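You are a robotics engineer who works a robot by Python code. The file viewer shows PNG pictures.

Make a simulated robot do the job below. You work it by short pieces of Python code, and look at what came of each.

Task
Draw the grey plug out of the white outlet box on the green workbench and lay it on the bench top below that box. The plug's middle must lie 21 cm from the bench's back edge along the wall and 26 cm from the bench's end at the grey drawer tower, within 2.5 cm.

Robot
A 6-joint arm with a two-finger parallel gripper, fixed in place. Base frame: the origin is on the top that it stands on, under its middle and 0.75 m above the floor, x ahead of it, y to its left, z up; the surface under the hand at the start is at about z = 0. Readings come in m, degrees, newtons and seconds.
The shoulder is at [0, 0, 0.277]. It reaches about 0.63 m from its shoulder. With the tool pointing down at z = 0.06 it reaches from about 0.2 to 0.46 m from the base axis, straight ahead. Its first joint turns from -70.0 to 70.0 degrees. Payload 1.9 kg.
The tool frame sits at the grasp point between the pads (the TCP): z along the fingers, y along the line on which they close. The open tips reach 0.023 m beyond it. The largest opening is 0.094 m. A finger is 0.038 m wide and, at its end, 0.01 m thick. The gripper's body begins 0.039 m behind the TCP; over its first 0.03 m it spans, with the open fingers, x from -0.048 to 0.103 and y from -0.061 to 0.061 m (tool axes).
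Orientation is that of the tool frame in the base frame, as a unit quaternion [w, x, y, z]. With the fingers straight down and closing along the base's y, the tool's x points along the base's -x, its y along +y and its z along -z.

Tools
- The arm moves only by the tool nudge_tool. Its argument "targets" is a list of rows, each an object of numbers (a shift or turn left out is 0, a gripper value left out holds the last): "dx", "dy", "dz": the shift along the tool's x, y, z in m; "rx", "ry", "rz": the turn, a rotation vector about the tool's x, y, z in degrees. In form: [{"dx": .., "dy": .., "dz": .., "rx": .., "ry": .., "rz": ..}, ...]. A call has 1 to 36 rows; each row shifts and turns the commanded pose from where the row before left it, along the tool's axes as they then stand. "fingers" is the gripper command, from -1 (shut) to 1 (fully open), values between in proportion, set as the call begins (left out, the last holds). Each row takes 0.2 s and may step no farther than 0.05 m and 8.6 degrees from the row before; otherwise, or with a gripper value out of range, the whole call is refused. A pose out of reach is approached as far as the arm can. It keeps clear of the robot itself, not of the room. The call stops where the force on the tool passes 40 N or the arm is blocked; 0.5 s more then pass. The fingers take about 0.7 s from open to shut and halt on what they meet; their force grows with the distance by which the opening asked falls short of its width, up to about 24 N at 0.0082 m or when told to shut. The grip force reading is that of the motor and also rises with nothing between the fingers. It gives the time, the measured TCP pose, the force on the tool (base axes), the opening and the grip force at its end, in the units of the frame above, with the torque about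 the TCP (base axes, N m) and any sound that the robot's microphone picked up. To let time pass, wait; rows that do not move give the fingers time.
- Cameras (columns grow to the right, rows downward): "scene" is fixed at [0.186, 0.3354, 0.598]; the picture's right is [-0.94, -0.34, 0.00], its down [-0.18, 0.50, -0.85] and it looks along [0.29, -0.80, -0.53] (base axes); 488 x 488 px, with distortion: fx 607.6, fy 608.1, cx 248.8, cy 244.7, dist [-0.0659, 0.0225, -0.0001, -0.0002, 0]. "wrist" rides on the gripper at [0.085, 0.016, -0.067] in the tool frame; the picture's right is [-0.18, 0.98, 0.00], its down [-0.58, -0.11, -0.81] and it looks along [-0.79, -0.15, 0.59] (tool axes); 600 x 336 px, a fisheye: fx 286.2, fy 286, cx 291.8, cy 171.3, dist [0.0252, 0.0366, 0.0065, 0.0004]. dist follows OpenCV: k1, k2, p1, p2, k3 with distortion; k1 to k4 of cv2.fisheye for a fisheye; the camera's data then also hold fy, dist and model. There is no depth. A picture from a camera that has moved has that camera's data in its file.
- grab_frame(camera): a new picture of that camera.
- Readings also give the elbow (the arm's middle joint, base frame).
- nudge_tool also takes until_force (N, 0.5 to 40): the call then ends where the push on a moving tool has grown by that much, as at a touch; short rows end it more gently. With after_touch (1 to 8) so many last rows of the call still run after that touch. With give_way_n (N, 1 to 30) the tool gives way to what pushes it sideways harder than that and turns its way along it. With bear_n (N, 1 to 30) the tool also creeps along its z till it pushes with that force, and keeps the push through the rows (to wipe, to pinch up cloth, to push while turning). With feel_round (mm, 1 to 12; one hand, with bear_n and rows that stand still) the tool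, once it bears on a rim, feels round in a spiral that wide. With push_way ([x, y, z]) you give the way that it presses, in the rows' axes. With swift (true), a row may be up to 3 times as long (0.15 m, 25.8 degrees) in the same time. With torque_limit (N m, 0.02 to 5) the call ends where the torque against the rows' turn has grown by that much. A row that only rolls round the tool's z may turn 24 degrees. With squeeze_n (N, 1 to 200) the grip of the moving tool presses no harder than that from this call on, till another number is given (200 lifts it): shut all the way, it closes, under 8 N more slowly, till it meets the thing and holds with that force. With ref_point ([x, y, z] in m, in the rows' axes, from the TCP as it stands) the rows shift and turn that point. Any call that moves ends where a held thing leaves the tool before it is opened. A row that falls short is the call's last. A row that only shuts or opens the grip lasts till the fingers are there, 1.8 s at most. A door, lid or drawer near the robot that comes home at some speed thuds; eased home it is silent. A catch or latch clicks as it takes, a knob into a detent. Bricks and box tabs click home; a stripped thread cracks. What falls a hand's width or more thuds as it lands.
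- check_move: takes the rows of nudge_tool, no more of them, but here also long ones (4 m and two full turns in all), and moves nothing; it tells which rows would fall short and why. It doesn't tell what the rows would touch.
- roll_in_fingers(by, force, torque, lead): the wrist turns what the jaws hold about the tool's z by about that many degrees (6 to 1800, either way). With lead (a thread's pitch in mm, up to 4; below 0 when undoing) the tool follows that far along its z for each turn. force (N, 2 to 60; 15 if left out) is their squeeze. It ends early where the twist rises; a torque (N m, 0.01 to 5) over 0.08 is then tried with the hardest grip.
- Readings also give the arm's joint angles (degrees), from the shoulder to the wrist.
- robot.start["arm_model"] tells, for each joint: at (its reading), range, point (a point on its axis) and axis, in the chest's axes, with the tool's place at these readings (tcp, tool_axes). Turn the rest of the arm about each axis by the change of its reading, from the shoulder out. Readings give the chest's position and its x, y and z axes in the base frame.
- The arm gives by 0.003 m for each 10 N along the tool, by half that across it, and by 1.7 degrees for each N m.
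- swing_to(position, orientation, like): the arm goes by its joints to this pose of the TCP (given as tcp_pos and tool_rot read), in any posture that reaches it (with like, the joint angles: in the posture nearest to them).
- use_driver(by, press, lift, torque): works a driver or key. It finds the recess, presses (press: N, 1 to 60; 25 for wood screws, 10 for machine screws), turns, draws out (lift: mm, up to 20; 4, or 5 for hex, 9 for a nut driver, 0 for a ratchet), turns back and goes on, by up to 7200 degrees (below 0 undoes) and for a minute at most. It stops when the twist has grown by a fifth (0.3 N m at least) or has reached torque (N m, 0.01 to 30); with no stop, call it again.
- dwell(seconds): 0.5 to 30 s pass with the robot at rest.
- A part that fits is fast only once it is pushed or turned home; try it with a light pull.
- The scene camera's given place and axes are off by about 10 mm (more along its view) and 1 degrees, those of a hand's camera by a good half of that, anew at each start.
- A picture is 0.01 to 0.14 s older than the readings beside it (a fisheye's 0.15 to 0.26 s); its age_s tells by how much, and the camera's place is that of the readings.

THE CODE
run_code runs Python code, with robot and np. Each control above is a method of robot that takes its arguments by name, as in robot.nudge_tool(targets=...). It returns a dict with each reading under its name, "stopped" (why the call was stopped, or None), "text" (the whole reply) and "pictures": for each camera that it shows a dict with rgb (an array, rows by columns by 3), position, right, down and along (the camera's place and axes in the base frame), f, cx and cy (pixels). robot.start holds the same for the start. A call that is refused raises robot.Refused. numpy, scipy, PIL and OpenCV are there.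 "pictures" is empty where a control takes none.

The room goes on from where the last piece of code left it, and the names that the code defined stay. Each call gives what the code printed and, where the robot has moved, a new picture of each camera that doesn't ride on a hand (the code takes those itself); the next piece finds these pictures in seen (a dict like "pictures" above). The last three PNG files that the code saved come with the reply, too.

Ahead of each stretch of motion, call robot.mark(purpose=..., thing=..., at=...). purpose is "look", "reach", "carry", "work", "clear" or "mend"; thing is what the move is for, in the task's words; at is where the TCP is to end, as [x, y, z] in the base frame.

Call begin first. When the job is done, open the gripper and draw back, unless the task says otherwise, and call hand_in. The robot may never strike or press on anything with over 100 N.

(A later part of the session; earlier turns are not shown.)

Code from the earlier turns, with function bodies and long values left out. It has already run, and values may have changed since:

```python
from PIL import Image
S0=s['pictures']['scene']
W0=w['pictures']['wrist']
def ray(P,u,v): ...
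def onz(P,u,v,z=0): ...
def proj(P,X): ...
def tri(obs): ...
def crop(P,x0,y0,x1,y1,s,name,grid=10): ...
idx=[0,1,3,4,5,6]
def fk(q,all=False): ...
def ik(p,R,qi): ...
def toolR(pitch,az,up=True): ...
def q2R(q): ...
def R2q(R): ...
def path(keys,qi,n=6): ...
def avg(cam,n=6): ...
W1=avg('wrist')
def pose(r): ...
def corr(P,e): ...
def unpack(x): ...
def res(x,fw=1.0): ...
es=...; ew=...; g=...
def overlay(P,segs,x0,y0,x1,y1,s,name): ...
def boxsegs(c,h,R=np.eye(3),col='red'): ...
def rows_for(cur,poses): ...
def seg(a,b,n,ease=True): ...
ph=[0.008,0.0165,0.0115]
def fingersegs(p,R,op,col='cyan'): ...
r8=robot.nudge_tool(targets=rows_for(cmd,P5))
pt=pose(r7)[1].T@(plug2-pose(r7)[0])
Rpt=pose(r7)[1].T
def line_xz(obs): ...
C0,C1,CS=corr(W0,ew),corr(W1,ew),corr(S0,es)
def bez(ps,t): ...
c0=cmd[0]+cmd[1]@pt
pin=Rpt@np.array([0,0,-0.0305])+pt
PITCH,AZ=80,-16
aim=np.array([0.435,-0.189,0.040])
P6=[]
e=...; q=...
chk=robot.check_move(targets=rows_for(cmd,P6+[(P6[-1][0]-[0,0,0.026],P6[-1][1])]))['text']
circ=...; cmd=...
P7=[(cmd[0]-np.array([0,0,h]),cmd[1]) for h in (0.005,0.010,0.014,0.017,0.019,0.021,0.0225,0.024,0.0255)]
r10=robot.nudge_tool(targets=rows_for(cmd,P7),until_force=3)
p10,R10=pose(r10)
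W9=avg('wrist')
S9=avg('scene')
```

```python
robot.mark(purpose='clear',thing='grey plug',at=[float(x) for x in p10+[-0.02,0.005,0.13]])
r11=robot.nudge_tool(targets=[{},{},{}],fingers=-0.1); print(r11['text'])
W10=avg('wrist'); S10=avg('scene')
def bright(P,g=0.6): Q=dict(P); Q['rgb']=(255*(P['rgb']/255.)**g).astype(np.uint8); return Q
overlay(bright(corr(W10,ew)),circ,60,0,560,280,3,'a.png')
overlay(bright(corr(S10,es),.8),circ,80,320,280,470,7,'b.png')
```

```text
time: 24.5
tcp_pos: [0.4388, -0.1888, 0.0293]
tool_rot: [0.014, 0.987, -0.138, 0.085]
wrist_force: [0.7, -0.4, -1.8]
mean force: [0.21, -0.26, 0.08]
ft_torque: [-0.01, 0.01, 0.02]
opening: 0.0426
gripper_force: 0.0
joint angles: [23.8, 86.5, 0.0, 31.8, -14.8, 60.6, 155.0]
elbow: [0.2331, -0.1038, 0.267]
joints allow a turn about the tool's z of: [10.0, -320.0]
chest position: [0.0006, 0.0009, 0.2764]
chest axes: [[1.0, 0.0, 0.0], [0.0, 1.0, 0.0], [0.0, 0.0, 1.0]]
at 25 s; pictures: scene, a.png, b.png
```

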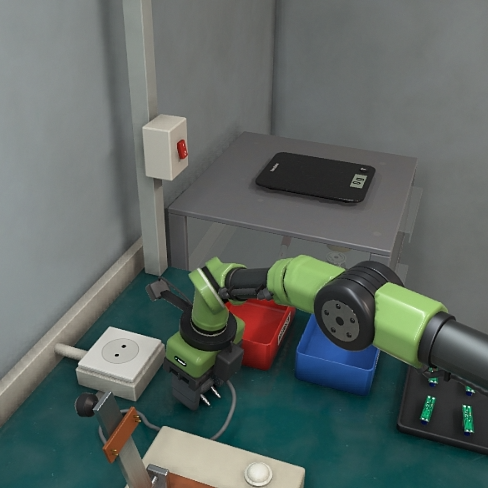

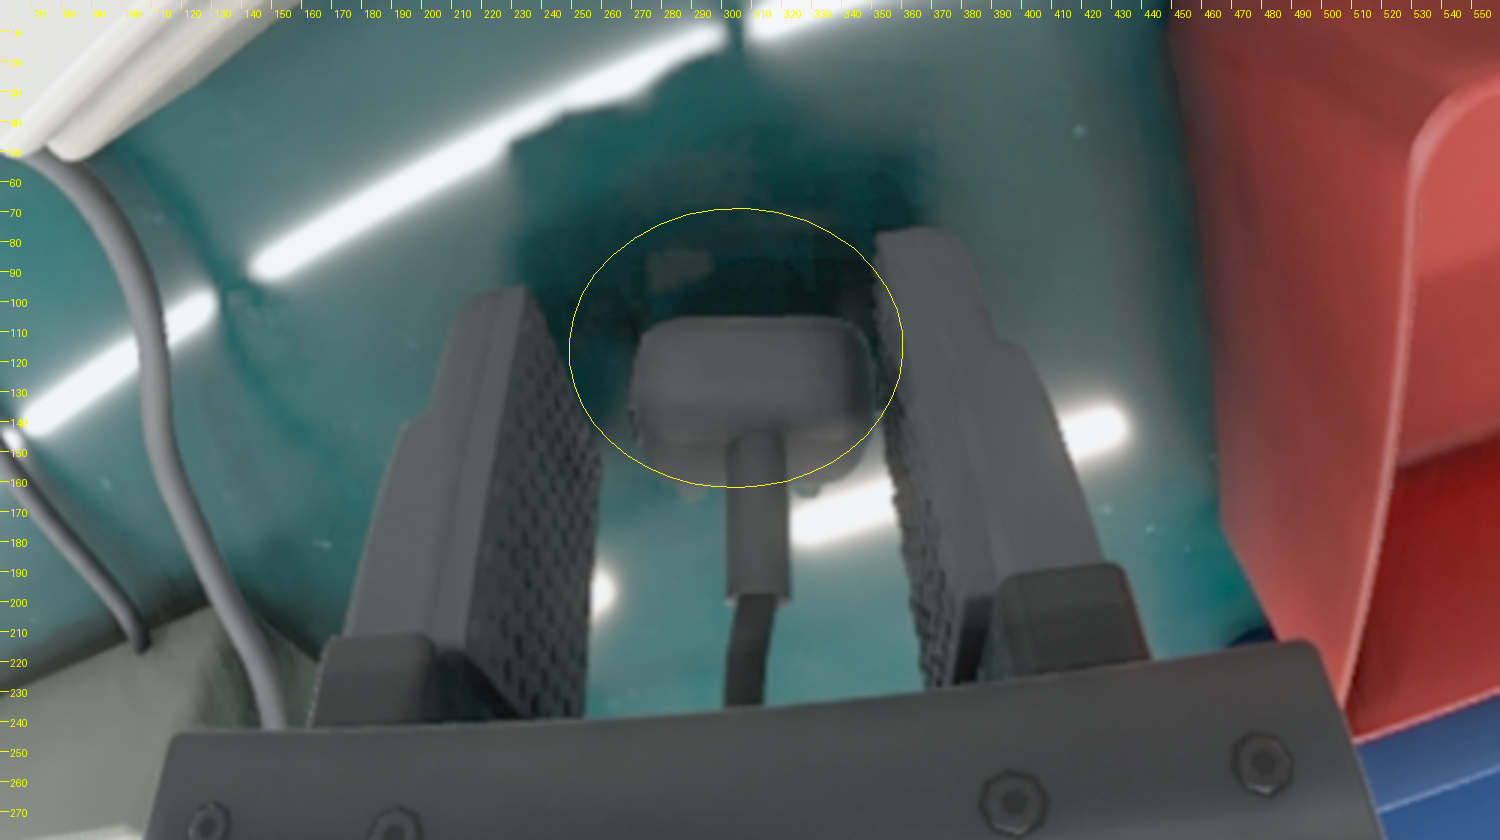

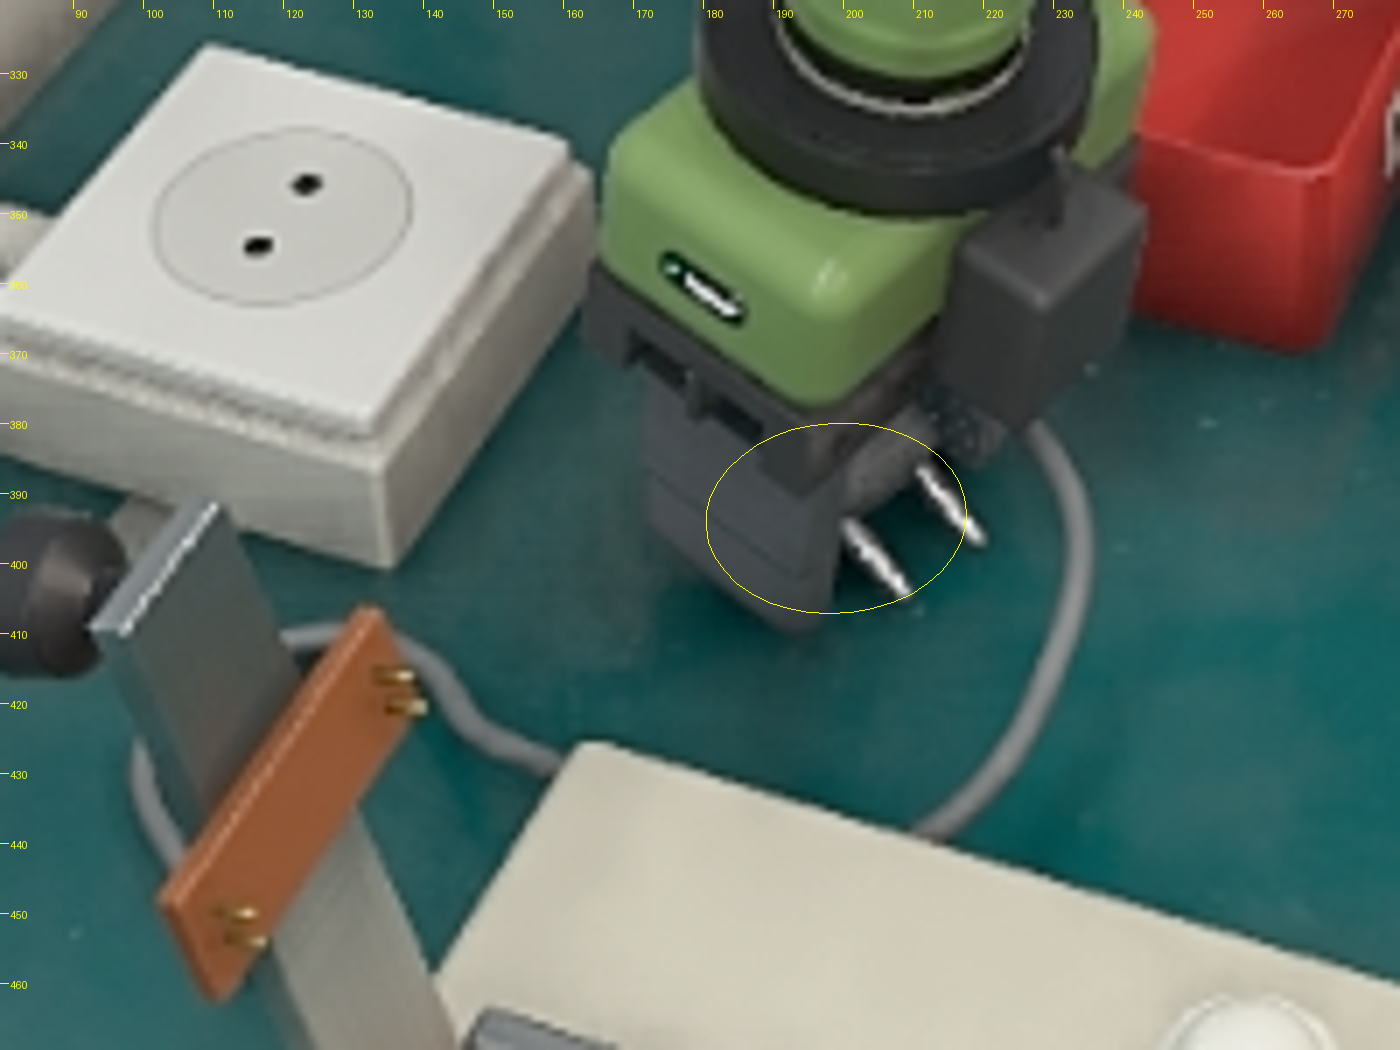

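```python
cmd=(p10,cmd[1])
P8=[]
for t in np.linspace(0,1,10)[1:]:
    u=0.25*t+0.75*(3*t*t-2*t**3)
    P8.append((bez([p10,p10+[0,0,0.08],p10+[-0.02,0.005,0.13]],u),cmd[1]))
chk=robot.check_move(targets=rows_for(cmd,P8))['text']; print(chk)
if 'every row is in reach' in chk:
    r12=robot.nudge_tool(targets=rows_for(cmd,P8),fingers=0.55); print(r12['text']); cmd=P8[-1]
    W11=avg('wrist'); S11=avg('scene')
    overlay(bright(corr(W11,ew),.7),circ,150,0,450,150,5,'a.png')
    overlay(bright(corr(S11,es),.8),circ,130,340,270,460,9,'b.png')
```

```text
every row is in reach
time: 26.7
tcp_pos: [0.4178, -0.1854, 0.1595]
tool_rot: [0.014, 0.987, -0.138, 0.085]
wrist_force: [0.3, 1.1, 0.2]
ft_torque: [-0.01, -0.05, -0.01]
opening: 0.0724
gripper_force: 0.0
joint angles: [24.3, 59.5, 0.0, 55.5, -16.1, 64.6, 153.4]
elbow: [0.2131, -0.0941, 0.3881]
joints allow a turn about the tool's z of: [20.0, -320.0]
chest position: [0.0006, 0.0009, 0.2764]
chest axes: [[1.0, 0.0, 0.0], [0.0, 1.0, 0.0], [0.0, 0.0, 1.0]]
at 27 s; pictures: scene, a.png, b.png
```

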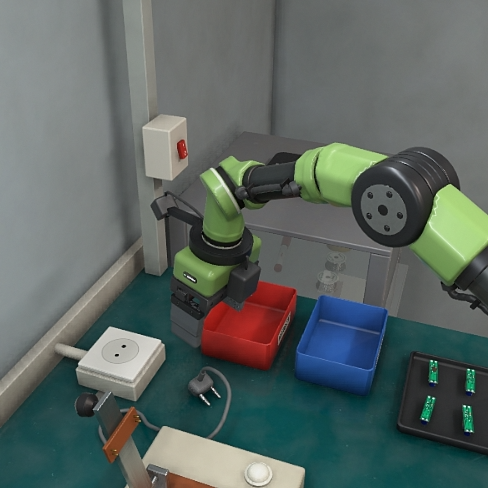

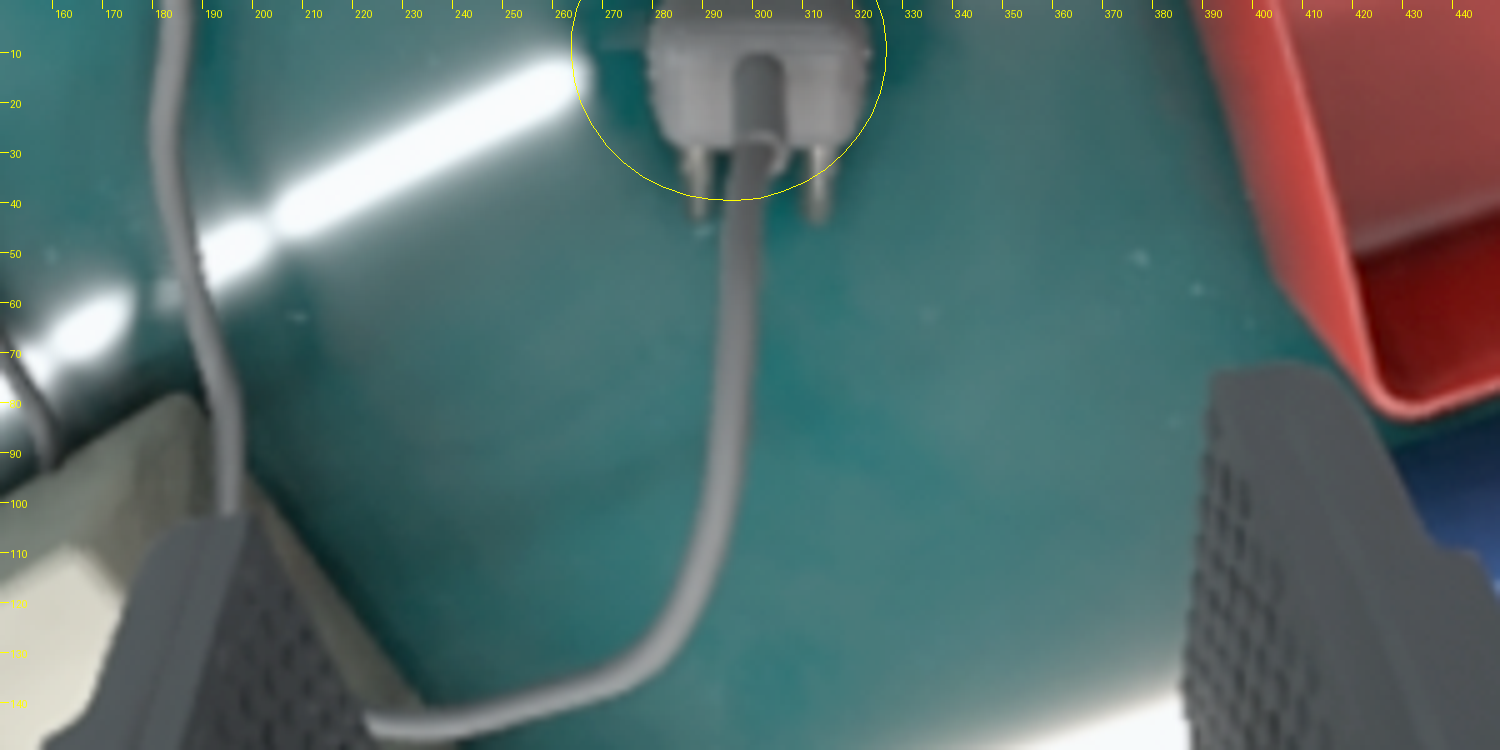

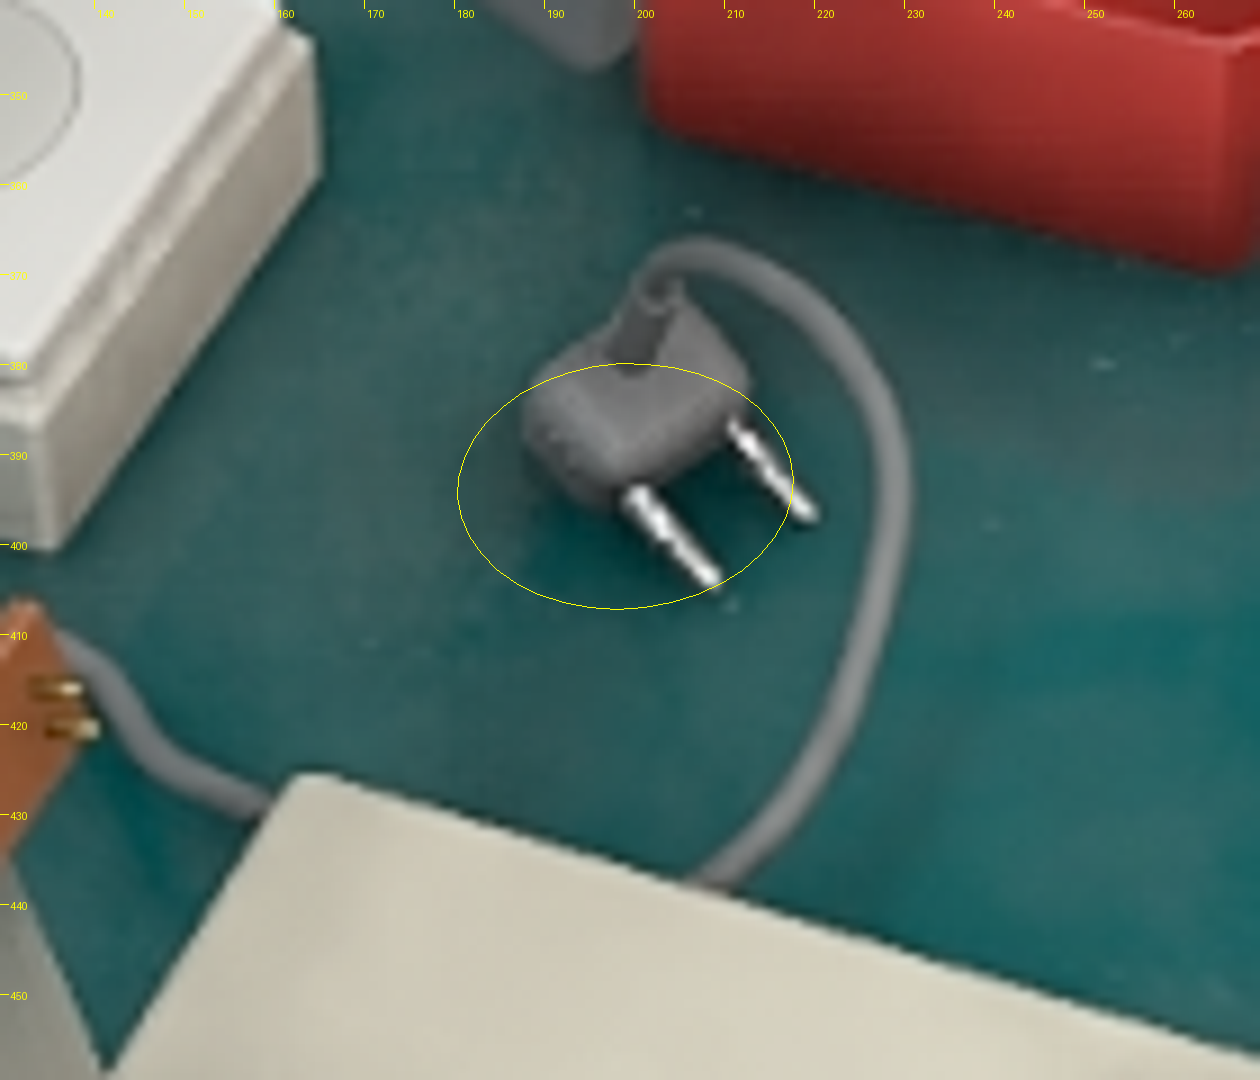

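```python
Cs,Cw=corr(S11,es),corr(W11,ew)
ra=tri([(Cs,200,393.5),(Cw,288.5,28.5)]); rb=tri([(Cs,210.5,386),(Cw,313,28.5)])
ta=tri([(Cs,209,404.5),(Cw,289,43.5)]); tb=tri([(Cs,220,397.3),(Cw,313,44)])
print(ra,rb,ta,tb,sep='\n')
root=(ra[0]+rb[0])/2; tipc=(ta[0]+tb[0])/2; ax=(root-tipc)/np.linalg.norm(root-tipc)
c=root+ax*0.0115; print('centre',c,'axis',ax,'direct',tri([(Cs,200,384.5),(Cw,301,12)]))
print('from back edge',g[1]-c[0],'from end',c[1]-g[2])
S12=avg('scene',4)
Image.fromarray(np.hstack([S0['rgb'],S12['rgb'],np.clip(np.abs(S0['rgb'].astype(int)-S12['rgb'])*3,0,255).astype(np.uint8)])).save('a.png')
Image.fromarray(W11['rgb']).resize((1200,672),Image.BICUBIC).save('b.png')
```

```text
(array([ 0.4305, -0.1798,  0.0124]), [array([ 0.8, -0.2]), array([-1.3, -0.8])])
(array([ 0.4227, -0.1969,  0.013 ]), [array([ 0.8, -0.2]), array([-1.3, -0.8])])
(array([ 0.416 , -0.1734,  0.0035]), [array([ 0.3, -0.1]), array([-0.5, -0.3])])
(array([ 0.4073, -0.191 ,  0.0031]), [array([ 0.5, -0.1]), array([-0.7, -0.4])])
centre [ 0.4358 -0.1921  0.0185] axis [ 0.7994 -0.3268  0.5042] direct (array([ 0.4377, -0.1944,  0.0123]), [array([ 0.3, -0.1]), array([-0.5, -0.3])])
from back edge 0.21177404818182644 from end 0.2587430453260316
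at 27 s; pictures: a.png, b.png
```

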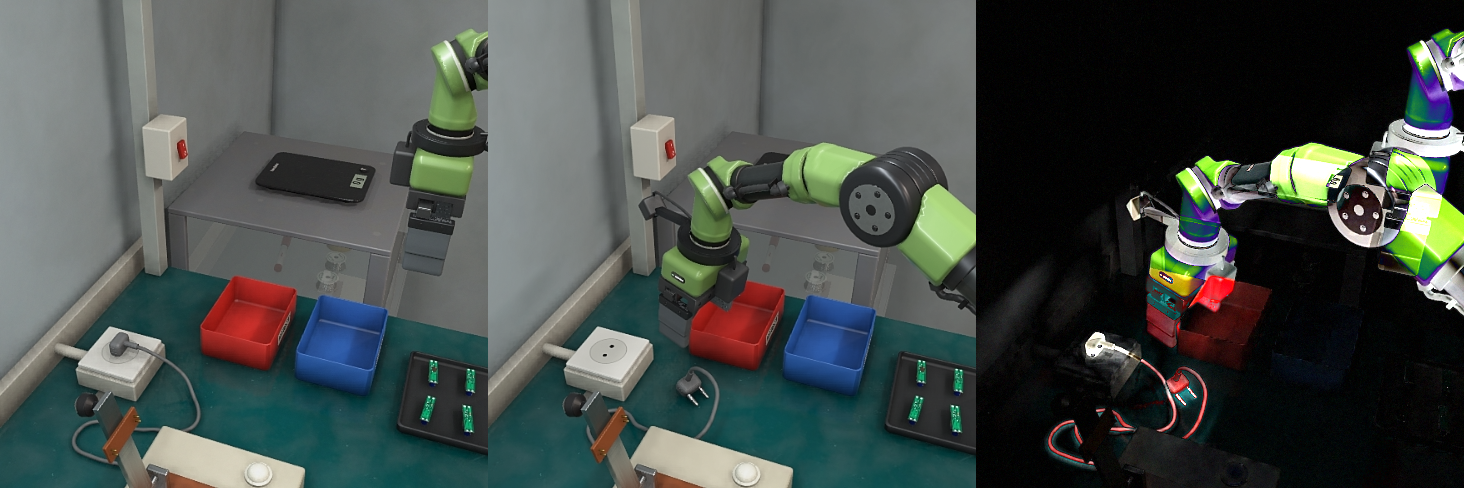

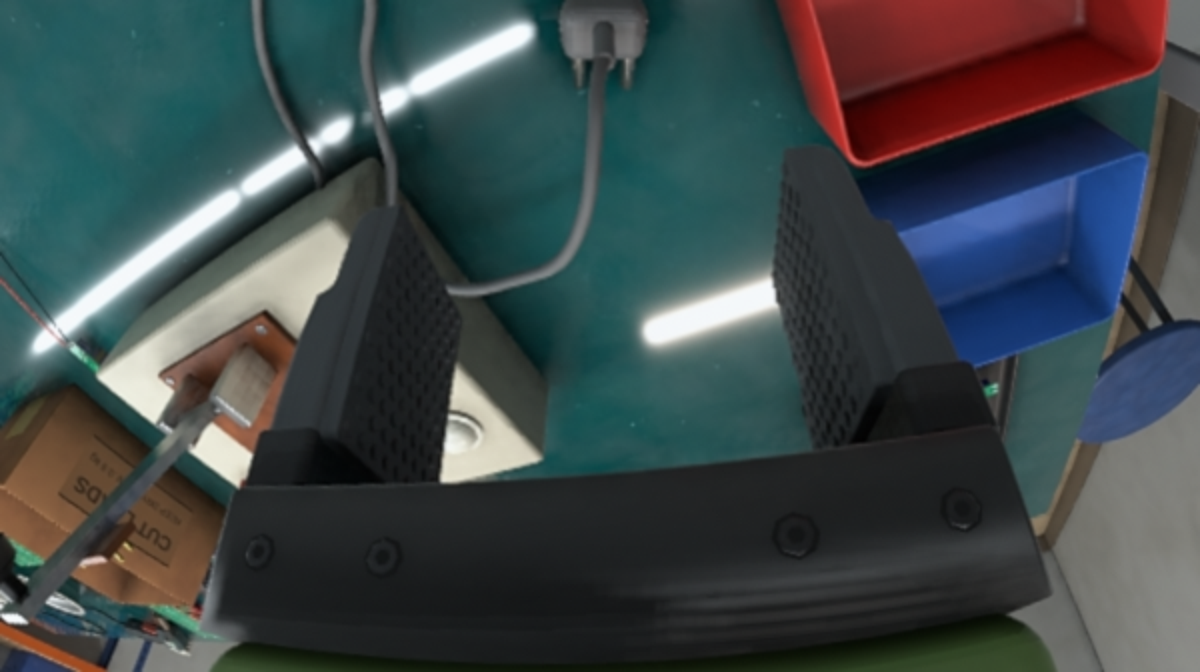

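Request:
hand_in()

```text
Handed in.
```

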